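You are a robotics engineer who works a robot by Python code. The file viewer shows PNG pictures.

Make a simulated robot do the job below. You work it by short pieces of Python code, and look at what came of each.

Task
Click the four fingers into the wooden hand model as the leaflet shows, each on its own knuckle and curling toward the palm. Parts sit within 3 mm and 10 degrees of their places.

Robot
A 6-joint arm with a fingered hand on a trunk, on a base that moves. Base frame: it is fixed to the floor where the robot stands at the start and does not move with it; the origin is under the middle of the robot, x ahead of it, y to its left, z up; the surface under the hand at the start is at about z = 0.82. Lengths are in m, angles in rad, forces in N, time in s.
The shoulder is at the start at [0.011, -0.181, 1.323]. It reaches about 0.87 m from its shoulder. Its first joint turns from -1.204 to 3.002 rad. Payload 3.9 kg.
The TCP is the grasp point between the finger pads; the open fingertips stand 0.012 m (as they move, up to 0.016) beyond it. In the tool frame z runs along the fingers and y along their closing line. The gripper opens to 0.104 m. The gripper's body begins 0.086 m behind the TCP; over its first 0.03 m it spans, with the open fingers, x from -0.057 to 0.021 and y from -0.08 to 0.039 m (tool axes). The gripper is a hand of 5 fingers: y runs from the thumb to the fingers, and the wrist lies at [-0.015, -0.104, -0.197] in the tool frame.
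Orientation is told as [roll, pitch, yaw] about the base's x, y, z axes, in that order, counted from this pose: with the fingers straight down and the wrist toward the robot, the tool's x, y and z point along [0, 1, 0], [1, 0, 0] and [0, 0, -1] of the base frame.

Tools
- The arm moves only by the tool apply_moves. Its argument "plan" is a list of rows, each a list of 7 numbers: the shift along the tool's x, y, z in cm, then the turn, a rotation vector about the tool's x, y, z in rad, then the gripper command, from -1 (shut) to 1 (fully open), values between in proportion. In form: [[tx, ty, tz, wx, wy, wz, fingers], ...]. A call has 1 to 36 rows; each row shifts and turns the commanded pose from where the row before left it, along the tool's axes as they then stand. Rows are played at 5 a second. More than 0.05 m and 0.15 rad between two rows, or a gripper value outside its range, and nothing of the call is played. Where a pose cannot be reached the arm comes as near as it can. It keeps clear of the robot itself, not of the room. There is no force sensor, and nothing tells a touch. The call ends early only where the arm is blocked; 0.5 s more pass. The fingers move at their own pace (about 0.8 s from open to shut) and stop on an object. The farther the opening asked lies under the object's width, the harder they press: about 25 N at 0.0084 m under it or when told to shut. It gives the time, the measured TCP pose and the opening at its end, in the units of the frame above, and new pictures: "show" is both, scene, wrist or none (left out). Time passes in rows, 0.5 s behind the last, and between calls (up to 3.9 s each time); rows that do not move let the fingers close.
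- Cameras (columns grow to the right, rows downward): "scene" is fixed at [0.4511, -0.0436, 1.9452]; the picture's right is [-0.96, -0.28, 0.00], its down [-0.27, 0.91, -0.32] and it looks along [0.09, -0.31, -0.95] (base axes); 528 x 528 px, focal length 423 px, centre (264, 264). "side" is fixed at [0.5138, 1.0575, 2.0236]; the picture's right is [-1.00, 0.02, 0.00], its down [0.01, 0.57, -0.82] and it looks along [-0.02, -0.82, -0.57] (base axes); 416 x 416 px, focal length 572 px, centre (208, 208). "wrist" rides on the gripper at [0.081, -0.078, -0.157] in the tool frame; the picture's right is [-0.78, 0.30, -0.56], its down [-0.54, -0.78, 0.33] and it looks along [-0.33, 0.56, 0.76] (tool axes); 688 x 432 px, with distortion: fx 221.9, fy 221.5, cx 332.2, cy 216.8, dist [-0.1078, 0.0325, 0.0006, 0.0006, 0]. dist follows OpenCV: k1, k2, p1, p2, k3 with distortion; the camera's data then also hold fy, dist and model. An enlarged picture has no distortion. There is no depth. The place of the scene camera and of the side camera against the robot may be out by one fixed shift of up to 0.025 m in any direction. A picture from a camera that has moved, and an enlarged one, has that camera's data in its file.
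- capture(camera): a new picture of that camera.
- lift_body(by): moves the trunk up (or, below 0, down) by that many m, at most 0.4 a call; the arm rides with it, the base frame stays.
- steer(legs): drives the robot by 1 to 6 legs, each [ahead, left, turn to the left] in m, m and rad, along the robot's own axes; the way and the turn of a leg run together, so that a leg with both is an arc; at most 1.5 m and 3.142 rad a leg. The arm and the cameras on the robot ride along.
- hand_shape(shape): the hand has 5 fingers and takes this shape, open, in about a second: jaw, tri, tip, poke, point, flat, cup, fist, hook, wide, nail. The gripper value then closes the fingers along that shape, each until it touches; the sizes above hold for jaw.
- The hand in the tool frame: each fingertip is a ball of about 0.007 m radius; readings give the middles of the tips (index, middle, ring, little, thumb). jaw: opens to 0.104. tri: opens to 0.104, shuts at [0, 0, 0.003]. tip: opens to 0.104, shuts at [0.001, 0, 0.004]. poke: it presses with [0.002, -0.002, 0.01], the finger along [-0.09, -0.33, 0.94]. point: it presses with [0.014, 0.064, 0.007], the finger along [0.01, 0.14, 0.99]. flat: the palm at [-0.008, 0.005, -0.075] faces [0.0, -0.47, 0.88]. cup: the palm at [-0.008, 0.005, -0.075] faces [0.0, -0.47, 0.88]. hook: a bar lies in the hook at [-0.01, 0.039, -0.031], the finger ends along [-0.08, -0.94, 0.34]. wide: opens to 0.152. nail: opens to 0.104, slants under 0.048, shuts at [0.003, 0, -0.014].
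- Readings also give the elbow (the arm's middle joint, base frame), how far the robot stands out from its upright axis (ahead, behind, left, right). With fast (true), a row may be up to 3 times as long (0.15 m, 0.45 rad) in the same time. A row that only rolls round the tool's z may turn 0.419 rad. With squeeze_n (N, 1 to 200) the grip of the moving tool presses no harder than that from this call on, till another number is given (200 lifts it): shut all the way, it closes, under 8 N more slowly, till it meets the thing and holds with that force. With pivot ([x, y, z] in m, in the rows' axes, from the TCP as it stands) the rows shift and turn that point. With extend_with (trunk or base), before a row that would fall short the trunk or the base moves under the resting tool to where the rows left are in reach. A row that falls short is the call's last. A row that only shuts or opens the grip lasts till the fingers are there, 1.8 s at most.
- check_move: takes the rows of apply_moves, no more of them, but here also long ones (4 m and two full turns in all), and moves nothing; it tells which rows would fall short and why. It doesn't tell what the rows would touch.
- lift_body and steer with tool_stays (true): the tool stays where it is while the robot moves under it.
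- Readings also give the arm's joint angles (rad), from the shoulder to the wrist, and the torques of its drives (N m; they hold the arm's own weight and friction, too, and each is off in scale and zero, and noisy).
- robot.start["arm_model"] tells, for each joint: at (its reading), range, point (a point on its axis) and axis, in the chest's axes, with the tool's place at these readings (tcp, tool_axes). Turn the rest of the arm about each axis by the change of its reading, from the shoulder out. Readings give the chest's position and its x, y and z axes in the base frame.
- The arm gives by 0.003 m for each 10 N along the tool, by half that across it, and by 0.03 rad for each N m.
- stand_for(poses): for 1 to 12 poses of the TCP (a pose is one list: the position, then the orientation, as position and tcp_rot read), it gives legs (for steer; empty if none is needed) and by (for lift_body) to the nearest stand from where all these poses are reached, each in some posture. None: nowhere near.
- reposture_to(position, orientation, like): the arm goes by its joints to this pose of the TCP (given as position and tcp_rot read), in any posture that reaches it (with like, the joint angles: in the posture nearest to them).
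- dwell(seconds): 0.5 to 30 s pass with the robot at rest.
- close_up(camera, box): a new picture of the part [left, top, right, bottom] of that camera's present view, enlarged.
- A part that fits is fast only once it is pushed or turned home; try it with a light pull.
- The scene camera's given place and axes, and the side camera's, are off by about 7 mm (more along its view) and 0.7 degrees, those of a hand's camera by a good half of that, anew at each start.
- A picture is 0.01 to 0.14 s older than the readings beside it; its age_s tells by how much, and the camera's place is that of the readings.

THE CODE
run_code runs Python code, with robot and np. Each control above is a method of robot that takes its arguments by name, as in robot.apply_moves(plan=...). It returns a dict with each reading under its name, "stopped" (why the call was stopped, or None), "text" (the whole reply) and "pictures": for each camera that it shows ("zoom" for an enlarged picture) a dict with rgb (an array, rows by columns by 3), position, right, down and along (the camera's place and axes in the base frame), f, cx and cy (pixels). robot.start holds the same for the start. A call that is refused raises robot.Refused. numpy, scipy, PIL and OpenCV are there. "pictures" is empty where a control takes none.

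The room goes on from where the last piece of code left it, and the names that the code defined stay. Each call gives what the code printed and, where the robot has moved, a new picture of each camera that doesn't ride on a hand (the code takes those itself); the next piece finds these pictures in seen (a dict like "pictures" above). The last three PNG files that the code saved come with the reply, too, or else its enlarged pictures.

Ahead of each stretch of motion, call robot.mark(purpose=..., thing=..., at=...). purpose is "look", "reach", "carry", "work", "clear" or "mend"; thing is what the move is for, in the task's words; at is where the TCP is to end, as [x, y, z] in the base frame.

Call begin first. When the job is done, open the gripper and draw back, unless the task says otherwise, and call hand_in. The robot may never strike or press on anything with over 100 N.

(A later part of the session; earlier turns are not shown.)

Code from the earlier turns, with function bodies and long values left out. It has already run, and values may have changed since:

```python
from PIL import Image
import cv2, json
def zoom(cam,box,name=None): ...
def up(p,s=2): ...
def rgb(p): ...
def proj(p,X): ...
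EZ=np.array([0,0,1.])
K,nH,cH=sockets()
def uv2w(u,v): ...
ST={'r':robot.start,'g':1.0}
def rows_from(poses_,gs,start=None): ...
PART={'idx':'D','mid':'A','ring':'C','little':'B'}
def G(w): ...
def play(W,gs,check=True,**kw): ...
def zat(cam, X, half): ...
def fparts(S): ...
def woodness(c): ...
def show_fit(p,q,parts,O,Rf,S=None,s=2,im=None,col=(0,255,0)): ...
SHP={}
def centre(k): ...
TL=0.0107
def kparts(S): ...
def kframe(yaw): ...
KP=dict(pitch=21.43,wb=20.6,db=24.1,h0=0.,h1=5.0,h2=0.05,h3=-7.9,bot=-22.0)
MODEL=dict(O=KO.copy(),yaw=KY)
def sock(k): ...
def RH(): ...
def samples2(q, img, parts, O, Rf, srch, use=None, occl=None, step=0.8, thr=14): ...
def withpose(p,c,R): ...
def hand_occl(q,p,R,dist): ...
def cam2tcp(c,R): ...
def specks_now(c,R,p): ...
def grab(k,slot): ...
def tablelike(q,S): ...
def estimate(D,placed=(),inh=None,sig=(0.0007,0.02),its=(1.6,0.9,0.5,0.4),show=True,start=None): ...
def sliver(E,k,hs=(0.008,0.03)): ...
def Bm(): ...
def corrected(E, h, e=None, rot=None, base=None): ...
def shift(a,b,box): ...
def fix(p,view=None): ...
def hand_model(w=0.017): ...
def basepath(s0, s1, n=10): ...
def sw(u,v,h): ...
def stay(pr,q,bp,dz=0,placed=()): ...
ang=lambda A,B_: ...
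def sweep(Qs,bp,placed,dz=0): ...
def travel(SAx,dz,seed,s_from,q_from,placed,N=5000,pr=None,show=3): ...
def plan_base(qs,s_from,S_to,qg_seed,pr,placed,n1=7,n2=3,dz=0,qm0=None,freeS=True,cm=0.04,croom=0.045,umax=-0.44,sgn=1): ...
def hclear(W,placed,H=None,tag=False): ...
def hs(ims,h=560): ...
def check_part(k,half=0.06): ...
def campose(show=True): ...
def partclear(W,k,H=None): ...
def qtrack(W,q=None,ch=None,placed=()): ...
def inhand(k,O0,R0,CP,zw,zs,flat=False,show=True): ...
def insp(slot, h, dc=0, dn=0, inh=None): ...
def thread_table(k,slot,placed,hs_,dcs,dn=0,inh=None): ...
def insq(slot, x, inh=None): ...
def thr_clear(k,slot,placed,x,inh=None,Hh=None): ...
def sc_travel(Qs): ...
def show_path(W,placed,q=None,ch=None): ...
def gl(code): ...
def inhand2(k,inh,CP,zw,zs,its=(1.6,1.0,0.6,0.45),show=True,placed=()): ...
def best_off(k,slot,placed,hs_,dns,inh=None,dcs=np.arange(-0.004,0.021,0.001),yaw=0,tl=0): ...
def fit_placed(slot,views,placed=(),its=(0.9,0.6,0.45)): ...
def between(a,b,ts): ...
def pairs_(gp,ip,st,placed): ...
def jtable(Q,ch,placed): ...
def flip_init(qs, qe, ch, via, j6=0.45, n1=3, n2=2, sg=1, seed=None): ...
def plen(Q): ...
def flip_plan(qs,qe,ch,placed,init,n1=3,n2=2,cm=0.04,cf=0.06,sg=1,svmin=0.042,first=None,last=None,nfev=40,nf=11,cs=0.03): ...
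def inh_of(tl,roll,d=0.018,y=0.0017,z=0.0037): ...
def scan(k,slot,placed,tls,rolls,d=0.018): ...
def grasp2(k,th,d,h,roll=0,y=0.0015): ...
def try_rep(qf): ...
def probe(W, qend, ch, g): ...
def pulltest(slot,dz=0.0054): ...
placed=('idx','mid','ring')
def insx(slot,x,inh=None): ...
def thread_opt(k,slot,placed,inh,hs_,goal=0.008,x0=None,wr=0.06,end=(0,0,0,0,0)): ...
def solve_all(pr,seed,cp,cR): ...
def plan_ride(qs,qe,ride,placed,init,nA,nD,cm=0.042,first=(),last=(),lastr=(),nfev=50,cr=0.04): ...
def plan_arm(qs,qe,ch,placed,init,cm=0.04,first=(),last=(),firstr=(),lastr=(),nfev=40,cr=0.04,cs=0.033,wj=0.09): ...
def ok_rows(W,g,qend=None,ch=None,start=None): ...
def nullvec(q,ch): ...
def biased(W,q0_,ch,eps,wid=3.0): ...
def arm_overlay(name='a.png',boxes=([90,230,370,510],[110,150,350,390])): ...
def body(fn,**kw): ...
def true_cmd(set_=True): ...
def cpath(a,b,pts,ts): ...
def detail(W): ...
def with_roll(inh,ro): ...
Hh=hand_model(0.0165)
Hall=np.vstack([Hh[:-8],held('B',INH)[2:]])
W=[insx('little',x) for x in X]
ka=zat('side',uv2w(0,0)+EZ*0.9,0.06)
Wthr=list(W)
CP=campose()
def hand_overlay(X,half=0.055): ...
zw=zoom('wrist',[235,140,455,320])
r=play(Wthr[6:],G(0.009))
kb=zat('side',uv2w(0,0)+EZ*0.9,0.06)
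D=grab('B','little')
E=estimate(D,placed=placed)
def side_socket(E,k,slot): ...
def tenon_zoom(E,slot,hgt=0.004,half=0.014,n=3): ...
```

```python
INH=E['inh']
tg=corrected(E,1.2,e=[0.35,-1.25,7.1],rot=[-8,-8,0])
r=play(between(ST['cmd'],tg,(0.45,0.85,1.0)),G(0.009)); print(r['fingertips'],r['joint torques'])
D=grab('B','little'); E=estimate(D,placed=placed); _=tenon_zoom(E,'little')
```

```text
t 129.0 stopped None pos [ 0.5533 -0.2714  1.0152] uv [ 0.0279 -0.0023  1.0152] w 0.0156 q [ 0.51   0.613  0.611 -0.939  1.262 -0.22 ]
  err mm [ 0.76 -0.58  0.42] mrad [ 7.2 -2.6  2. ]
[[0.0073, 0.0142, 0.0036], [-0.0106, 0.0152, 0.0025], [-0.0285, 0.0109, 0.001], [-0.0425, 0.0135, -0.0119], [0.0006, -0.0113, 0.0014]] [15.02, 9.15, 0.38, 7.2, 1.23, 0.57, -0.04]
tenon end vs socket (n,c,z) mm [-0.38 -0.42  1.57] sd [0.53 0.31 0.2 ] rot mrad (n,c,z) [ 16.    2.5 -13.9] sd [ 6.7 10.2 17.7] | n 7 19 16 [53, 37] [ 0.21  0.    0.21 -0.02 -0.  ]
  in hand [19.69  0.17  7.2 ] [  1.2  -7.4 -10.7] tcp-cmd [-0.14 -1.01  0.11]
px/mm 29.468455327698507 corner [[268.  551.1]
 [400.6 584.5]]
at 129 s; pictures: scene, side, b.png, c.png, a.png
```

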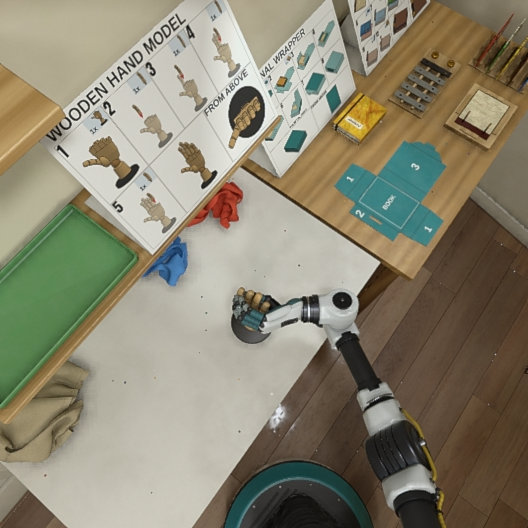

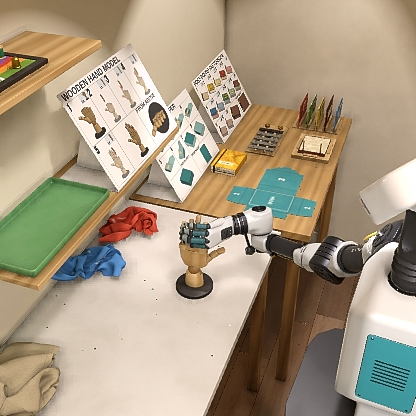

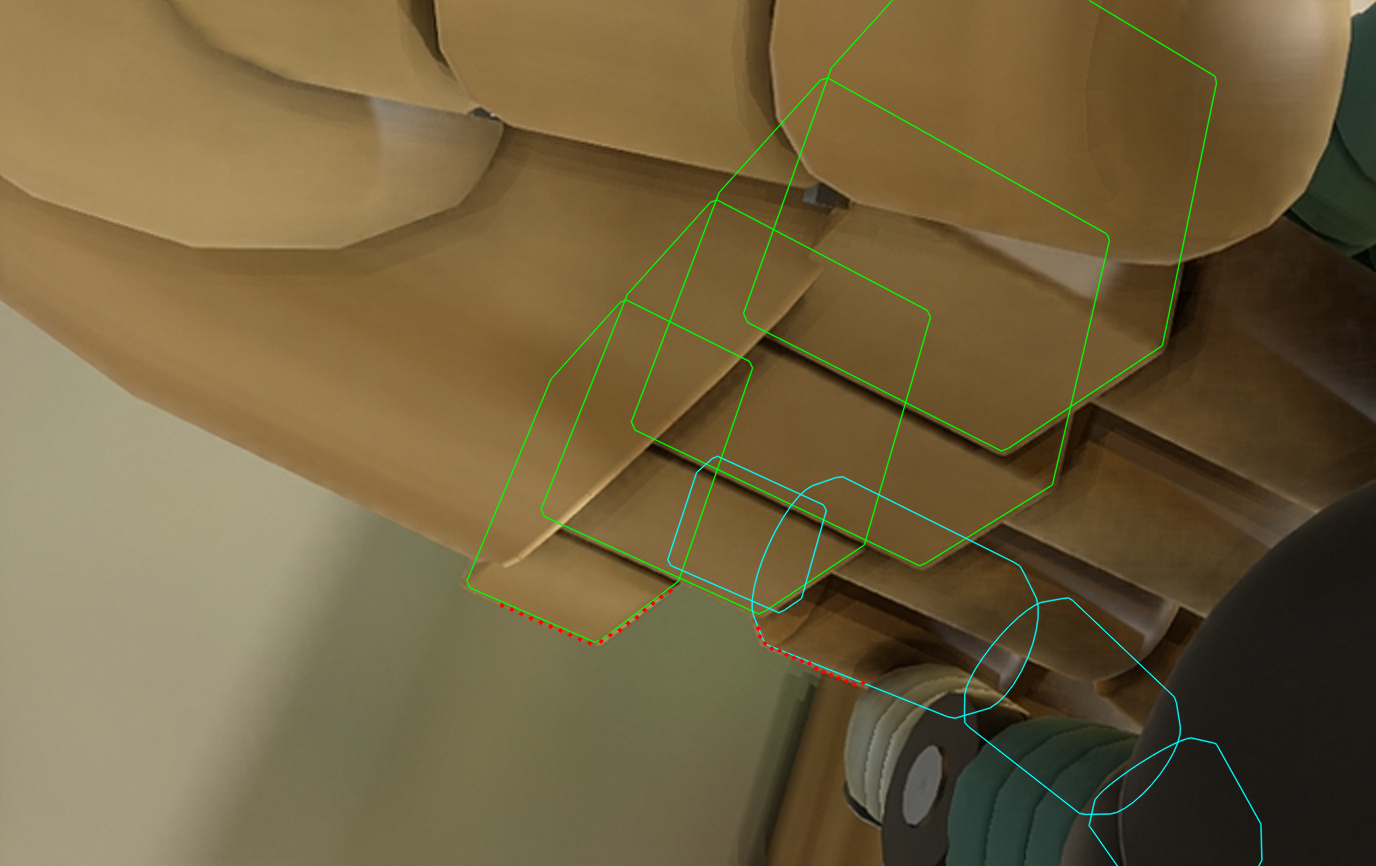

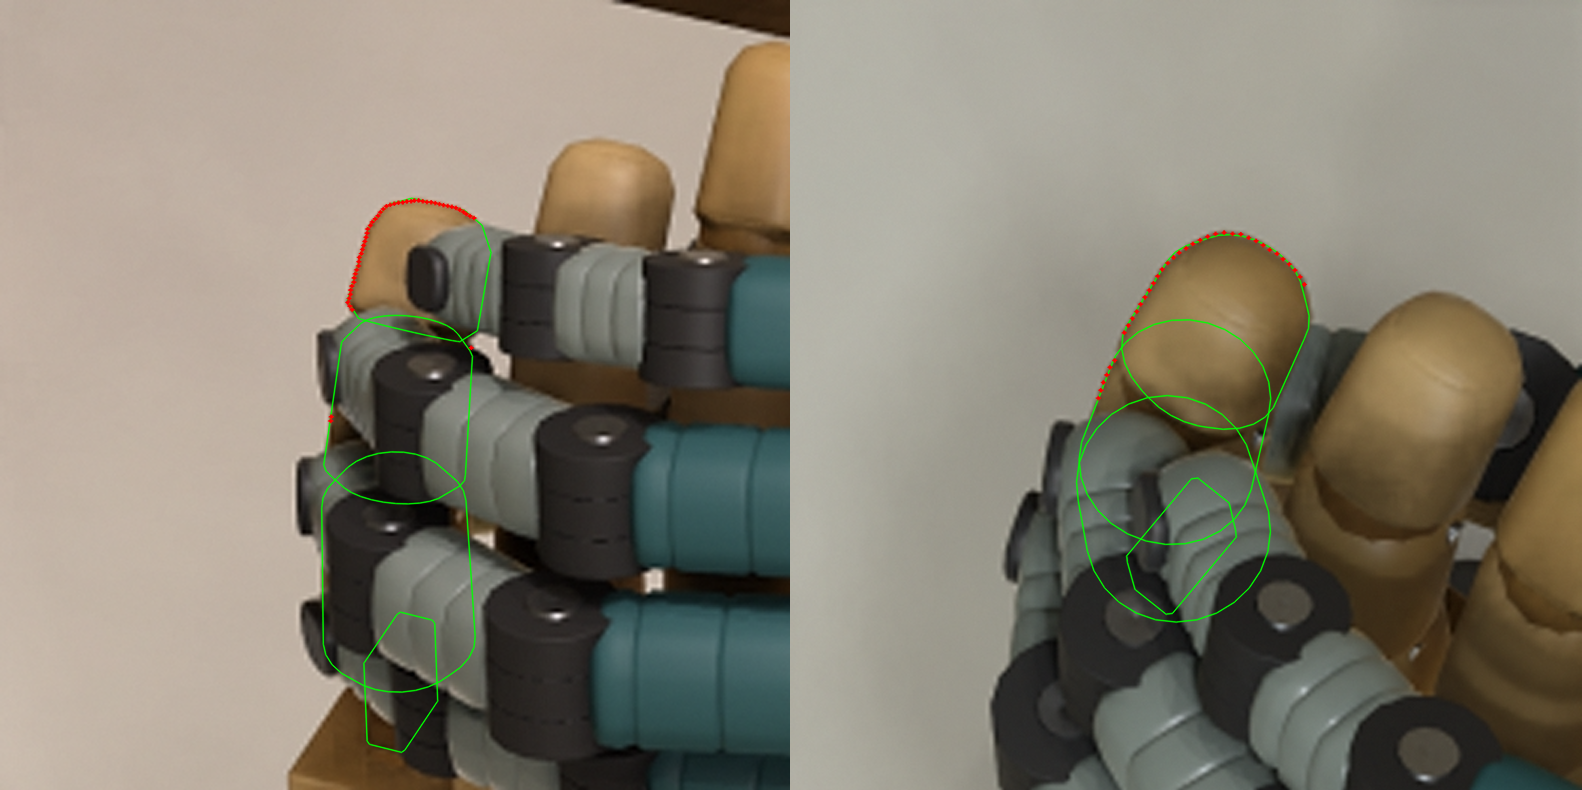

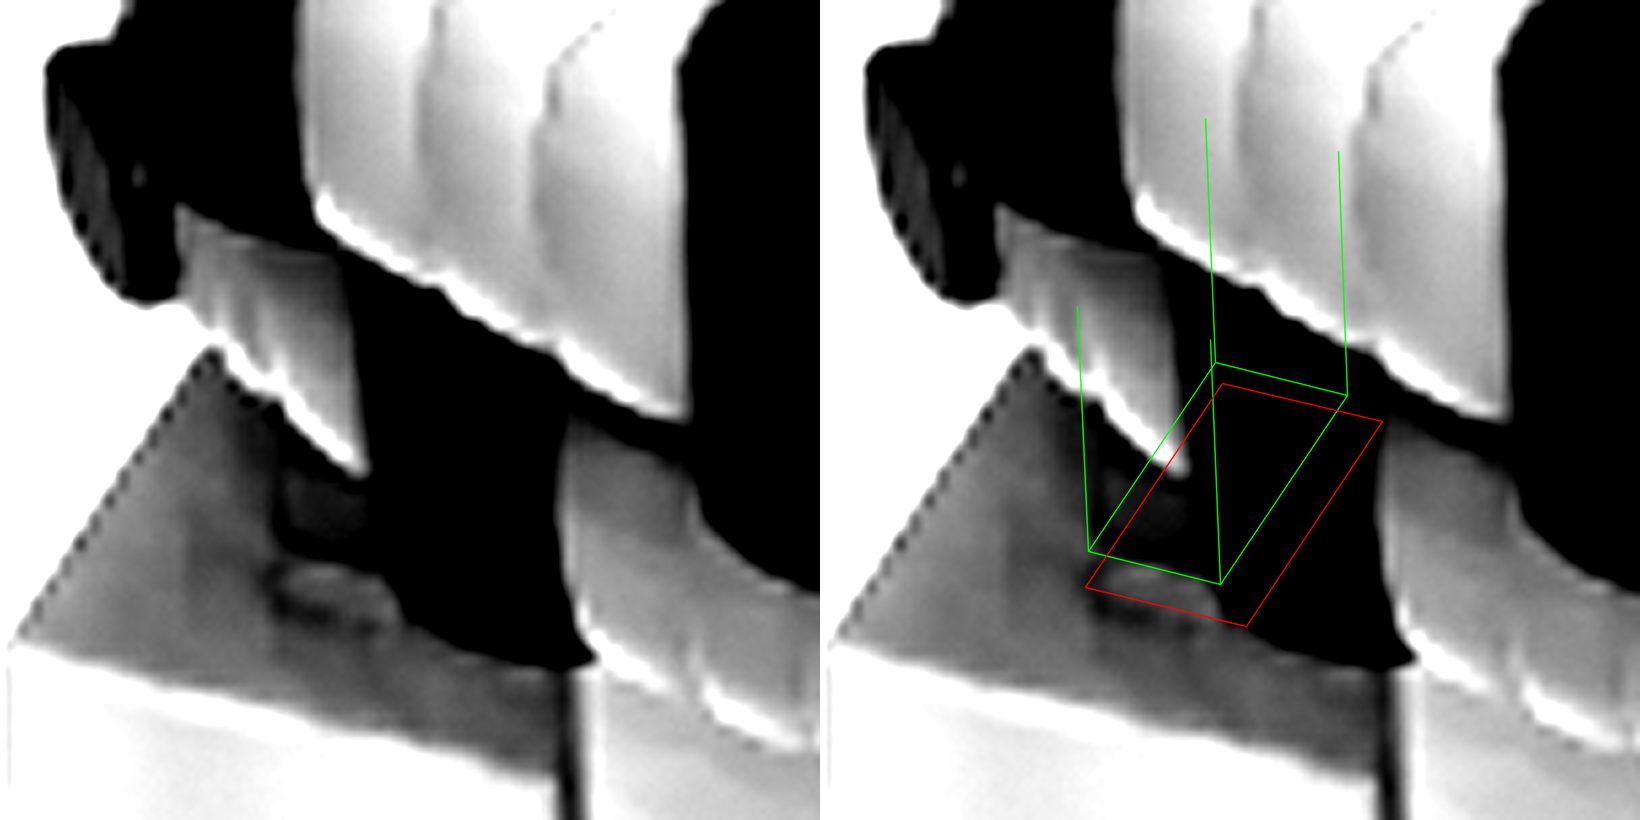

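```python
print(placed)
print({k:(np.round(v,3) if isinstance(v,np.ndarray) else type(v)) for k,v in E.items()})
print(ST['cmd'])
print(sock('little'))
```

```text
('idx', 'mid', 'ring')
{'c': array([ 0.372, -0.285,  0.939]), 'R': array([[-0.383,  0.075,  0.921],
       [ 0.39 , -0.891,  0.234],
       [ 0.838,  0.449,  0.312]]), 'O': array([ 0.559, -0.27 ,  0.995]), 'Rf': array([[ 0.004, -0.386, -0.922],
       [ 0.016, -0.922,  0.386],
       [ 1.   ,  0.016, -0.003]]), 't': array([ 0.553, -0.27 ,  1.015]), 'Rt': array([[-0.051,  0.343,  0.938],
       [ 0.094,  0.937, -0.337],
       [-0.994,  0.071, -0.08 ]]), 'inh': <class 'tuple'>, 'e': array([-0.383, -0.418,  1.568]), 'rot': array([ 16.019,   2.541, -13.859])}
(array([ 0.5525, -0.2708,  1.0148]), array([[-0.0554,  0.343 ,  0.9377],
       [ 0.0864,  0.9373, -0.3377],
       [-0.9947,  0.0623, -0.0815]]))
[ 0.5583 -0.2708  0.9825]
at 129 s; pictures: none, as the robot has not moved
```

```python
INH=E['inh']
a2=corrected(E,-3.0,e=[-0.2,-0.3,E['e'][2]],rot=[0,0,0])
robot.mark(purpose='work',thing='little finger',at=[float(x) for x in a2[0]-EZ*0.011])
r=play(between(ST['cmd'],a2,(0.3,0.6,0.85,1.0)),G(0.009))
print(r['joint torques'])
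D=grab('B','little'); E=estimate(D,placed=placed,sig=(0.001,0.02),its=(2.2,1.4,0.8,0.5,0.4))
tenon_zoom(E,'little')
```

```text
t 130.1 stopped None pos [ 0.5531 -0.2695  1.0106] uv [ 0.027  -0.0007  1.0106] w 0.0157 q [ 0.513  0.607  0.592 -0.939  1.269 -0.234]
  err mm [0.85 1.52 0.39] mrad [ 7.3  0.5 -0.8]
[15.15, 9.27, 0.65, 6.98, 1.4, 0.56, 0.06]
tenon end vs socket (n,c,z) mm [ 0.25 -0.2  -2.98] sd [0.37 0.27 0.19] rot mrad (n,c,z) [  2.3   1.2 -12.7] sd [ 6.1  8.  17.5] | n 7 20 17 [55, 39] [ 0.23 -0.    0.2   0.04  0.  ]
  in hand [19.36  0.24  7.33] [-2.6  0.1 13.6] tcp-cmd [ 0.41 -0.9  -0.19]
px/mm 29.468455327698507 corner [[291.4 654.7]
 [423.9 687.8]]
at 130 s; pictures: scene, side, b.png, c.png, a.png
```

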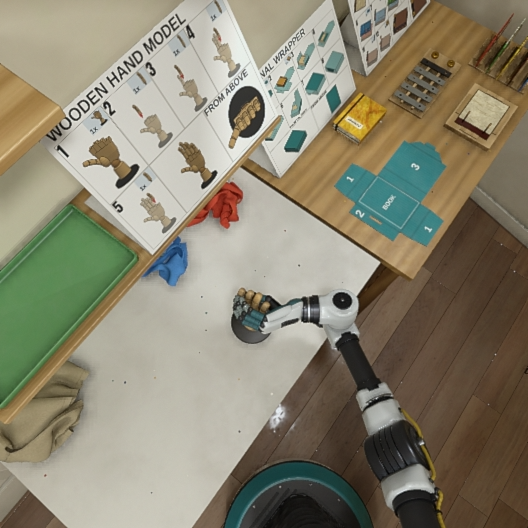

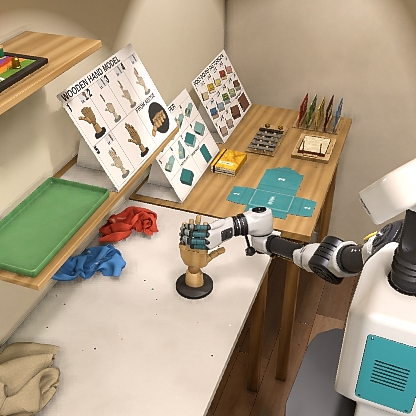

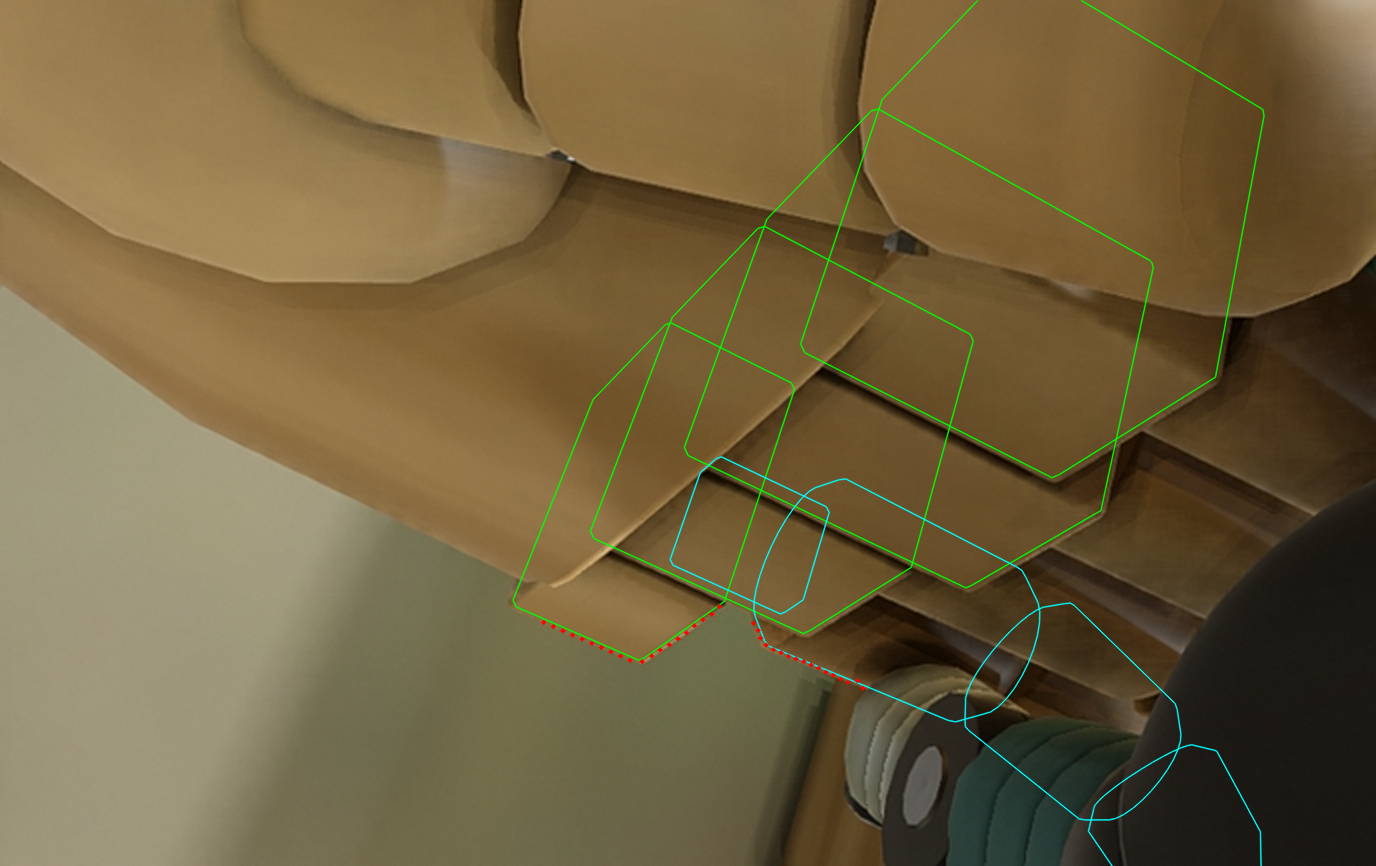

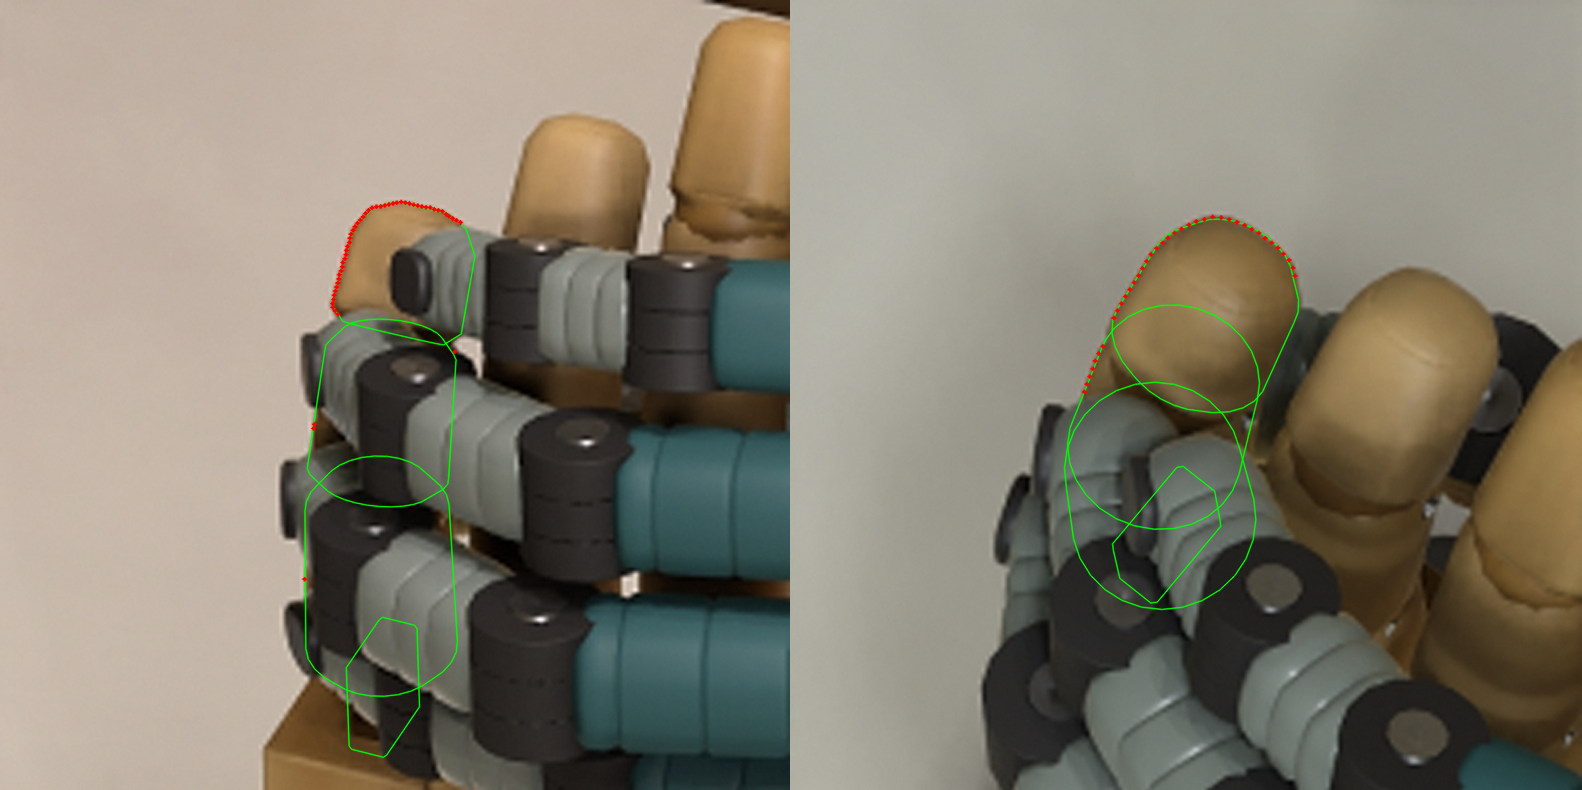

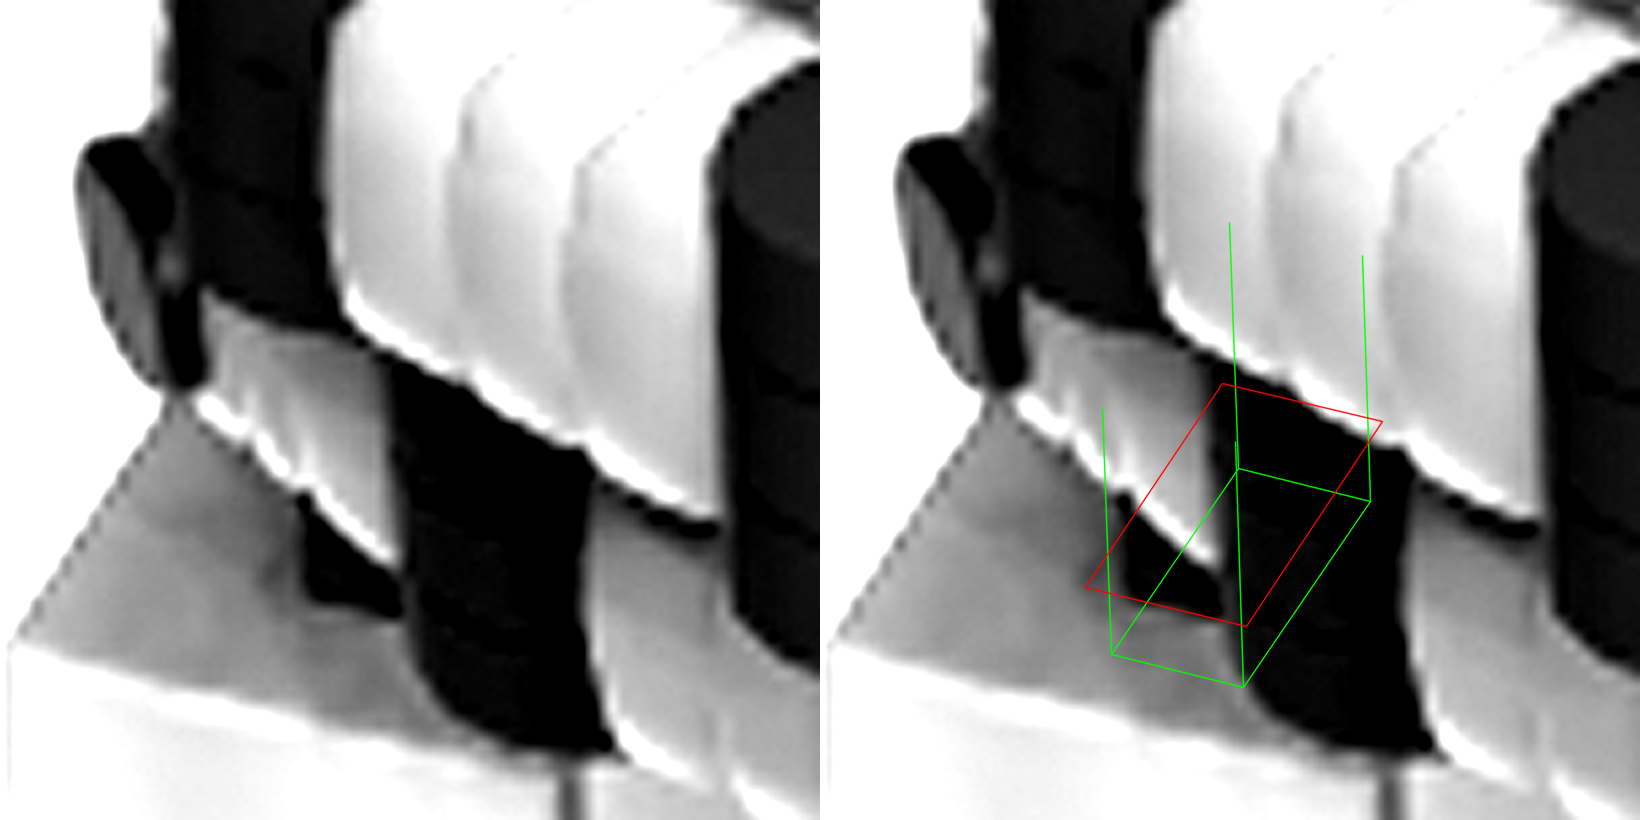

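```python
INH=E['inh']; e0,e1,ez=E['e']
a3=corrected(E,-10.7-3.5,e=[0.6*e0,0.6*e1,ez],rot=[0,0,0])
kb0=zat('side',uv2w(0,0)+EZ*0.9,0.06)
robot.mark(purpose='work',thing='little finger',at=[float(x) for x in a3[0]])
r=play(between(ST['cmd'],a3,(0.2,0.42,0.62,0.8,0.93,1.0)),G(0.009))
print(r['joint torques'],r['fingertips'])
D=grab('B','little'); E=estimate(D,placed=placed,sig=(0.001,0.02),its=(2.6,1.6,0.8,0.5,0.4))
kb1=zat('side',uv2w(0,0)+EZ*0.9,0.06); print('model shift px',shift(kb0,kb1,(60,200,330,400)))
```

```text
t 131.7 stopped None pos [ 0.5529 -0.2713  1.0027] uv [ 0.0275 -0.0024  1.0027] w 0.0157 q [ 0.539  0.597  0.527 -0.942  1.295 -0.281]
  err mm [ 0.56 -0.11  3.72] mrad [ 1.6 -9.1 -2.5]
[12.21, 9.02, 0.58, 4.65, 0.28, 0.09, 0.19] [[0.0055, 0.015, 0.0044], [-0.0127, 0.0144, 0.0031], [-0.0279, 0.0113, 0.0001], [-0.0425, 0.0135, -0.0119], [0.0, -0.0124, 0.0017]]
tenon end vs socket (n,c,z) mm [  0.07  -0.23 -10.64] sd [0.34 0.27 0.23] rot mrad (n,c,z) [-1.8 -3.5 -6. ] sd [ 6.3  7.8 17. ] | n 7 17 11 [69, 39] [0.21 0.   0.18 0.03 0.04]
  in hand [18.96  0.68  7.05] [-5.5 12.8  7.5] tcp-cmd [ 0.22 -0.65  2.89]
model shift px [0.0036 0.02  ]
at 132 s; pictures: scene, side, b.png, c.png
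```

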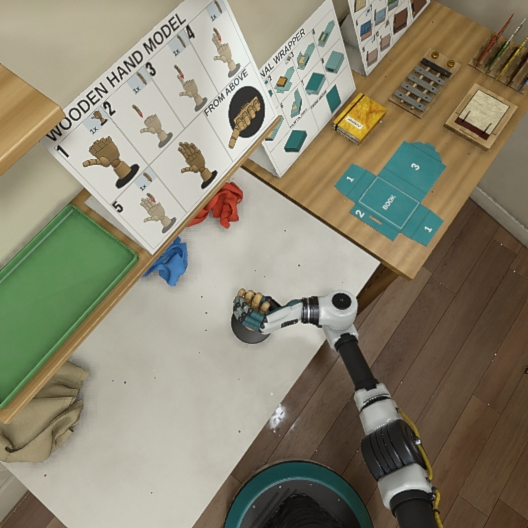

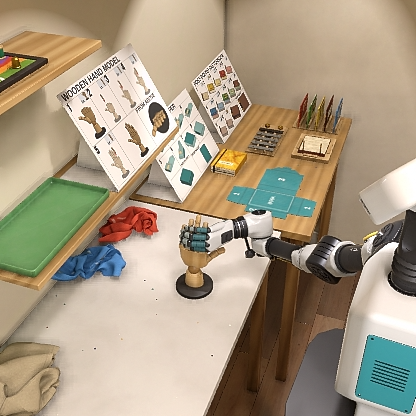

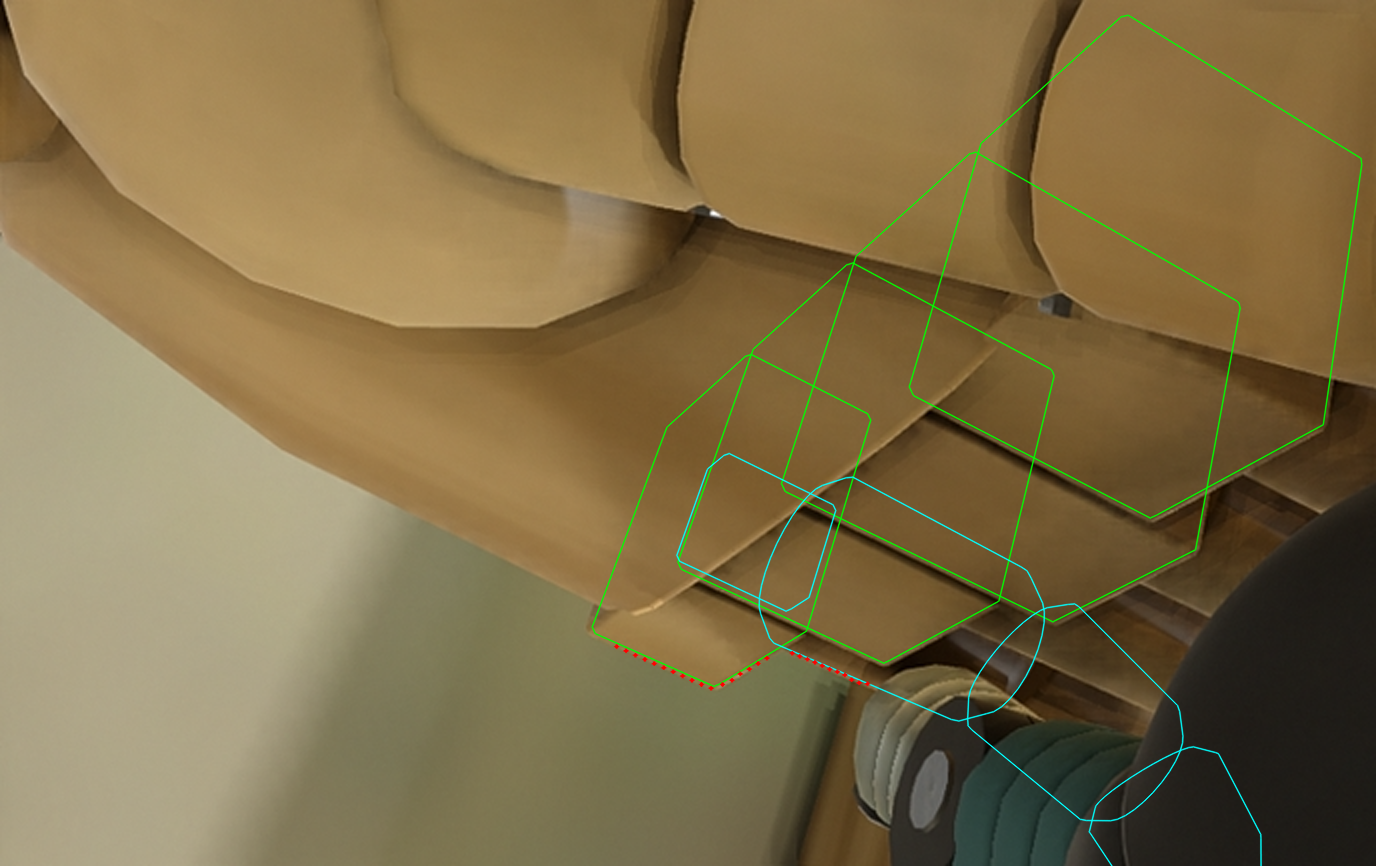

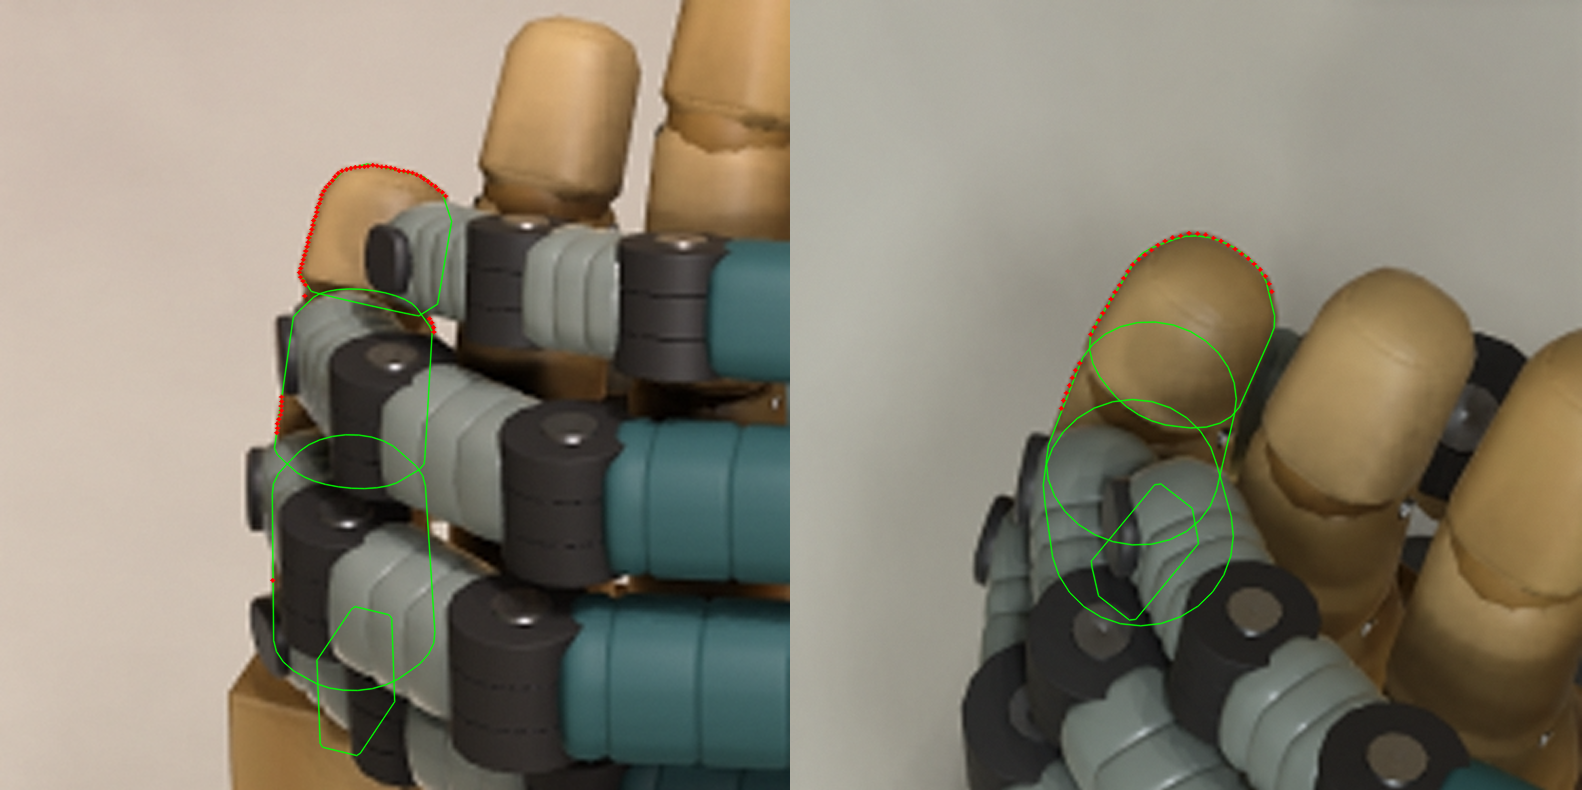

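```python
INH=E['inh']; Eseat=E
robot.mark(purpose='work',thing='little finger',at=[float(x) for x in ST['cmd'][0]+EZ*0.0054])
CP=pulltest('little')
D=grab('B','little'); E=estimate(D,placed=placed,sig=(0.001,0.02),its=(1.6,0.8,0.5,0.4),show=False)
```

```text
t 132.4 stopped None pos [ 0.553  -0.2714  1.0032] uv [ 0.0276 -0.0025  1.0032] w 0.0158 q [ 0.529  0.602  0.552 -0.948  1.283 -0.26 ]
  err mm [ 0.66 -0.21 -1.18] mrad [ 2.9  3.2 -0.7]
[[0.0055, 0.015, 0.0044], [-0.0106, 0.0141, 0.0031], [-0.0279, 0.0113, 0.0001], [-0.0425, 0.0135, -0.0119], [0.0005, -0.0114, 0.0017]] [15.01, 10.85, 0.38, 8.11, 1.79, 0.37, 0.05]
specks 7 rms 0.38 dcam [ 0.35 -0.52 -0.68] [-0.5 -0.5 -1.2] tcp-cmd mm [ 0.25  0.41 -1.65] mrad [3.3 1.3 1.6] raw tcp-cmd [-0.09  1.12 -1.05]
hand rose mm [ 0.09 -0.19  0.87]
finger shift mm [-0.2458 -0.2619] model [ 0.011  -0.0049]
tenon end vs socket (n,c,z) mm [  0.37  -0.04 -10.6 ] sd [0.4  0.28 0.23] rot mrad (n,c,z) [ 1.2 -9.1 -9.3] sd [ 6.5  8.9 17.5] | n 7 16 12 [59, 38] [ 0.24 -0.    0.19  0.01  0.04]
  in hand [19.75  0.67  6.88] [ 3.6 -5.1  0.4] tcp-cmd [ 0.03 -0.53 -1.64]
at 132 s; pictures: scene, side, a.png
```

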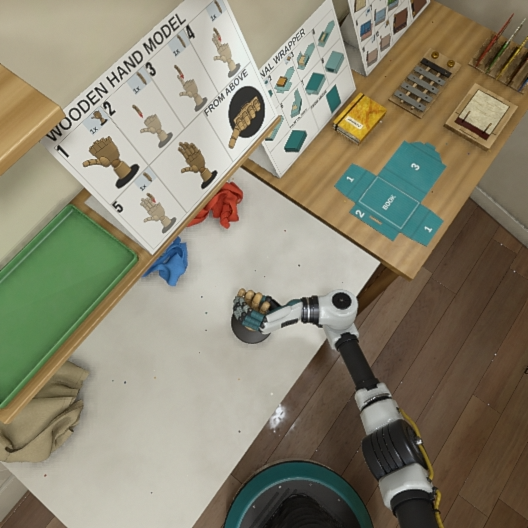

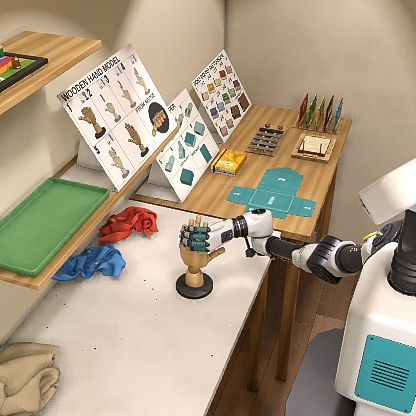

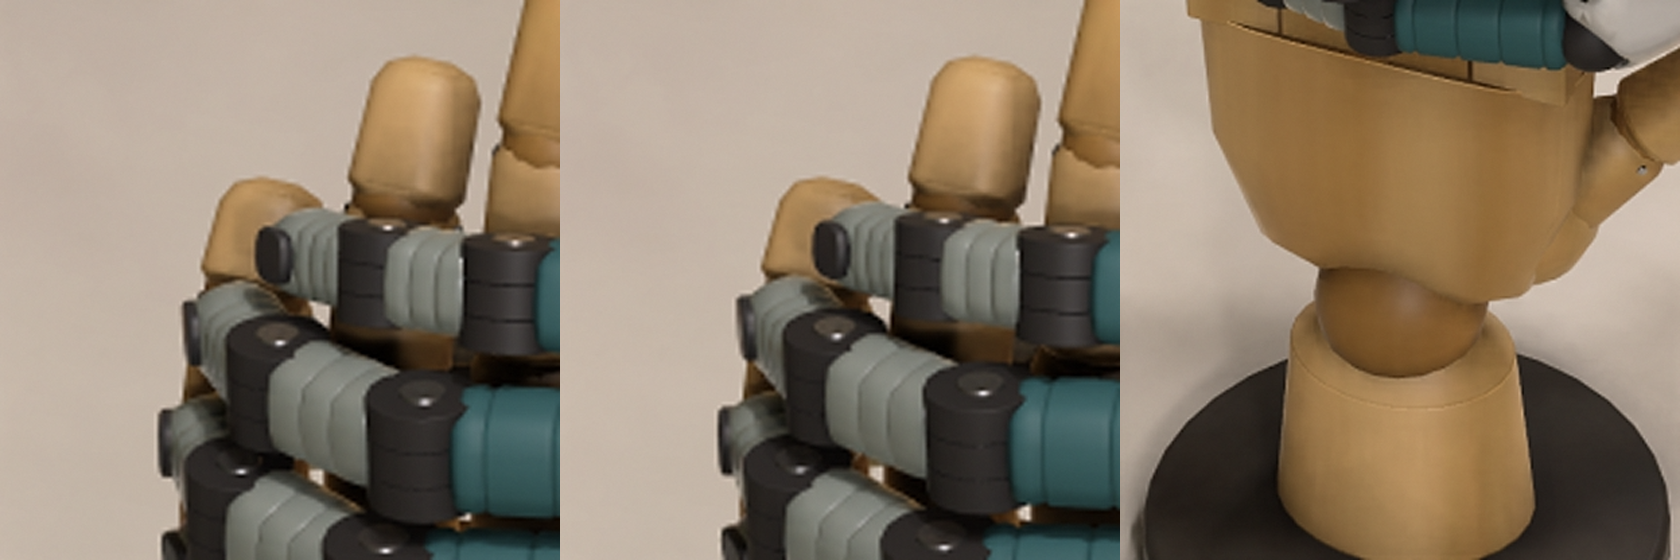

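```python
placed=('idx','mid','ring','little')
print(nH,cH)
c0=ST['cmd']
for op in (0.030,0.034,0.040,0.05):
    H=hand_model(op)
    W=[(c0[0]+nH*d+EZ*min(0.004,d*0.3),c0[1]) for d in (0,0.005,0.01,0.02,0.03,0.04,0.05,0.06,0.07,0.08,0.09,0.10,0.12,0.14)]
    print(op,[round(a*1000,1) for a,i in hclear(W,placed,H)])
```

```text
[-0.927   0.3752  0.    ] [-0.3752 -0.927   0.    ]
0.03 [np.float64(3.4), np.float64(4.8), np.float64(4.6), np.float64(2.1), np.float64(3.1), np.float64(0.7), np.float64(3.7), np.float64(2.3), np.float64(3.5), np.float64(9.1), np.float64(16.4), np.float64(24.8), np.float64(29.7), np.float64(36.9)]
0.034 [np.float64(3.5), np.float64(6.6), np.float64(6.4), np.float64(4.1), np.float64(5.2), np.float64(3.5), np.float64(5.2), np.float64(4.3), np.float64(5.4), np.float64(10.6), np.float64(17.2), np.float64(25.4), np.float64(29.2), np.float64(36.5)]
0.04 [np.float64(3.5), np.float64(8.1), np.float64(9.1), np.float64(7.1), np.float64(7.6), np.float64(7.2), np.float64(7.6), np.float64(7.3), np.float64(8.3), np.float64(12.8), np.float64(18.6), np.float64(26.5), np.float64(28.8), np.float64(36.1)]
0.05 [np.float64(3.5), np.float64(8.1), np.float64(12.0), np.float64(12.1), np.float64(12.0), np.float64(12.0), np.float64(12.0), np.float64(12.2), np.float64(13.1), np.float64(16.4), np.float64(21.6), np.float64(27.8), np.float64(28.4), np.float64(35.7)]
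at 132 s; pictures: none, as the robot has not moved
```

```python
c0=ST['cmd']
dd=[(0.006,0.003),(0.022,0.005),(0.05,0.006),(0.085,0.008),(0.12,0.016),(0.15,0.03),(0.17,0.043),(0.177,0.048)]
W=[(c0[0]+nH*d+EZ*z,c0[1]) for d,z in dd]
dense=[w for a,b in zip([c0]+W[:-1],W) for w in between(a,b,np.linspace(0.1,1,10))]
print('min clear mm',min(a for a,i in hclear(dense,placed,hand_model(0.044)))*1000)
rows=rows_from([c0]+W,[G(0.046)]*(len(W)+1))
print(robot.check_move(plan=rows)['text'])
```

```text
min clear mm 4.0864755637253865
every row is in reach
fingertips at the last pose, as now bent (base frame): [[0.397, -0.191, 1.047], [0.397, -0.193, 1.064], [0.393, -0.197, 1.081], [0.384, -0.192, 1.097], [0.386, -0.216, 1.051]]
at 132 s; pictures: scene, side
```

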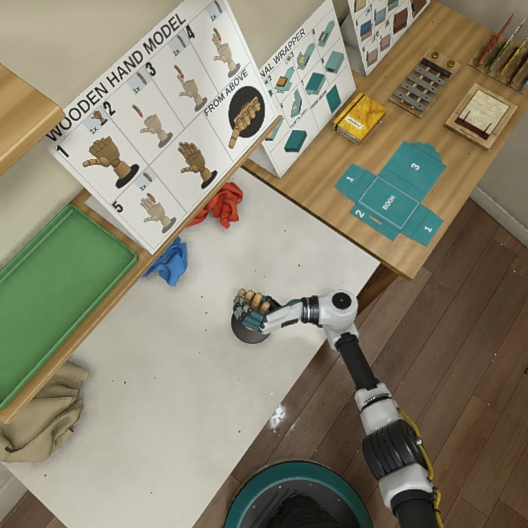

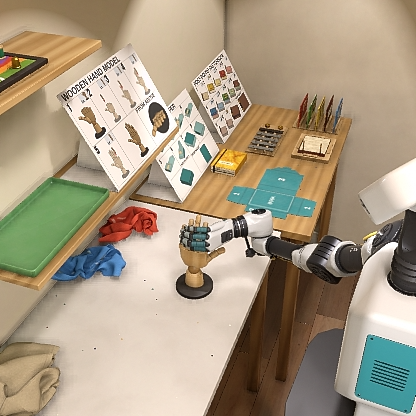

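```python
kb0=zat('side',uv2w(0,0)+EZ*0.9,0.06)
robot.mark(purpose='clear',thing='little finger',at=[float(x) for x in W[-1][0]])
r=play([c0]+W,G(0.046))
kb1=zat('side',uv2w(0,0)+EZ*0.9,0.06); print('model shift px',shift(kb0,kb1,(60,200,330,400)))
ims=[]
for cam,rad in (('side',0.07),('scene',0.055)):
    q=fix(zat(cam,sock('mid')*0.5+sock('ring')*0.5+0.03*EZ,rad)); im=None
    raw=rgb(q)
    for s in placed:
        im=show_fit(q,q,fparts(SHP[PART[s]]),sock(s),RH(),**({'im':im} if im is not None else {}))
    ims.append((raw,im))
Image.fromarray(np.array(ims[0][1])).save('a.png'); Image.fromarray(np.array(ims[1][1])).save('b.png')
```

```text
(W, q=None, ch=None, placed=())
t 135.7 stopped None pos [ 0.3895 -0.2048  1.0512] uv [-0.149  -0.0021  1.0512] w 0.0461 q [-0.693  1.307  1.632  0.342  0.89  -0.81 ]
  err mm [ 1.23 -0.01 -1.18] mrad [ 0.9 -2.4  3.9]
model shift px [-0.0682  0.0279]
at 136 s; pictures: scene, side, a.png, b.png
```

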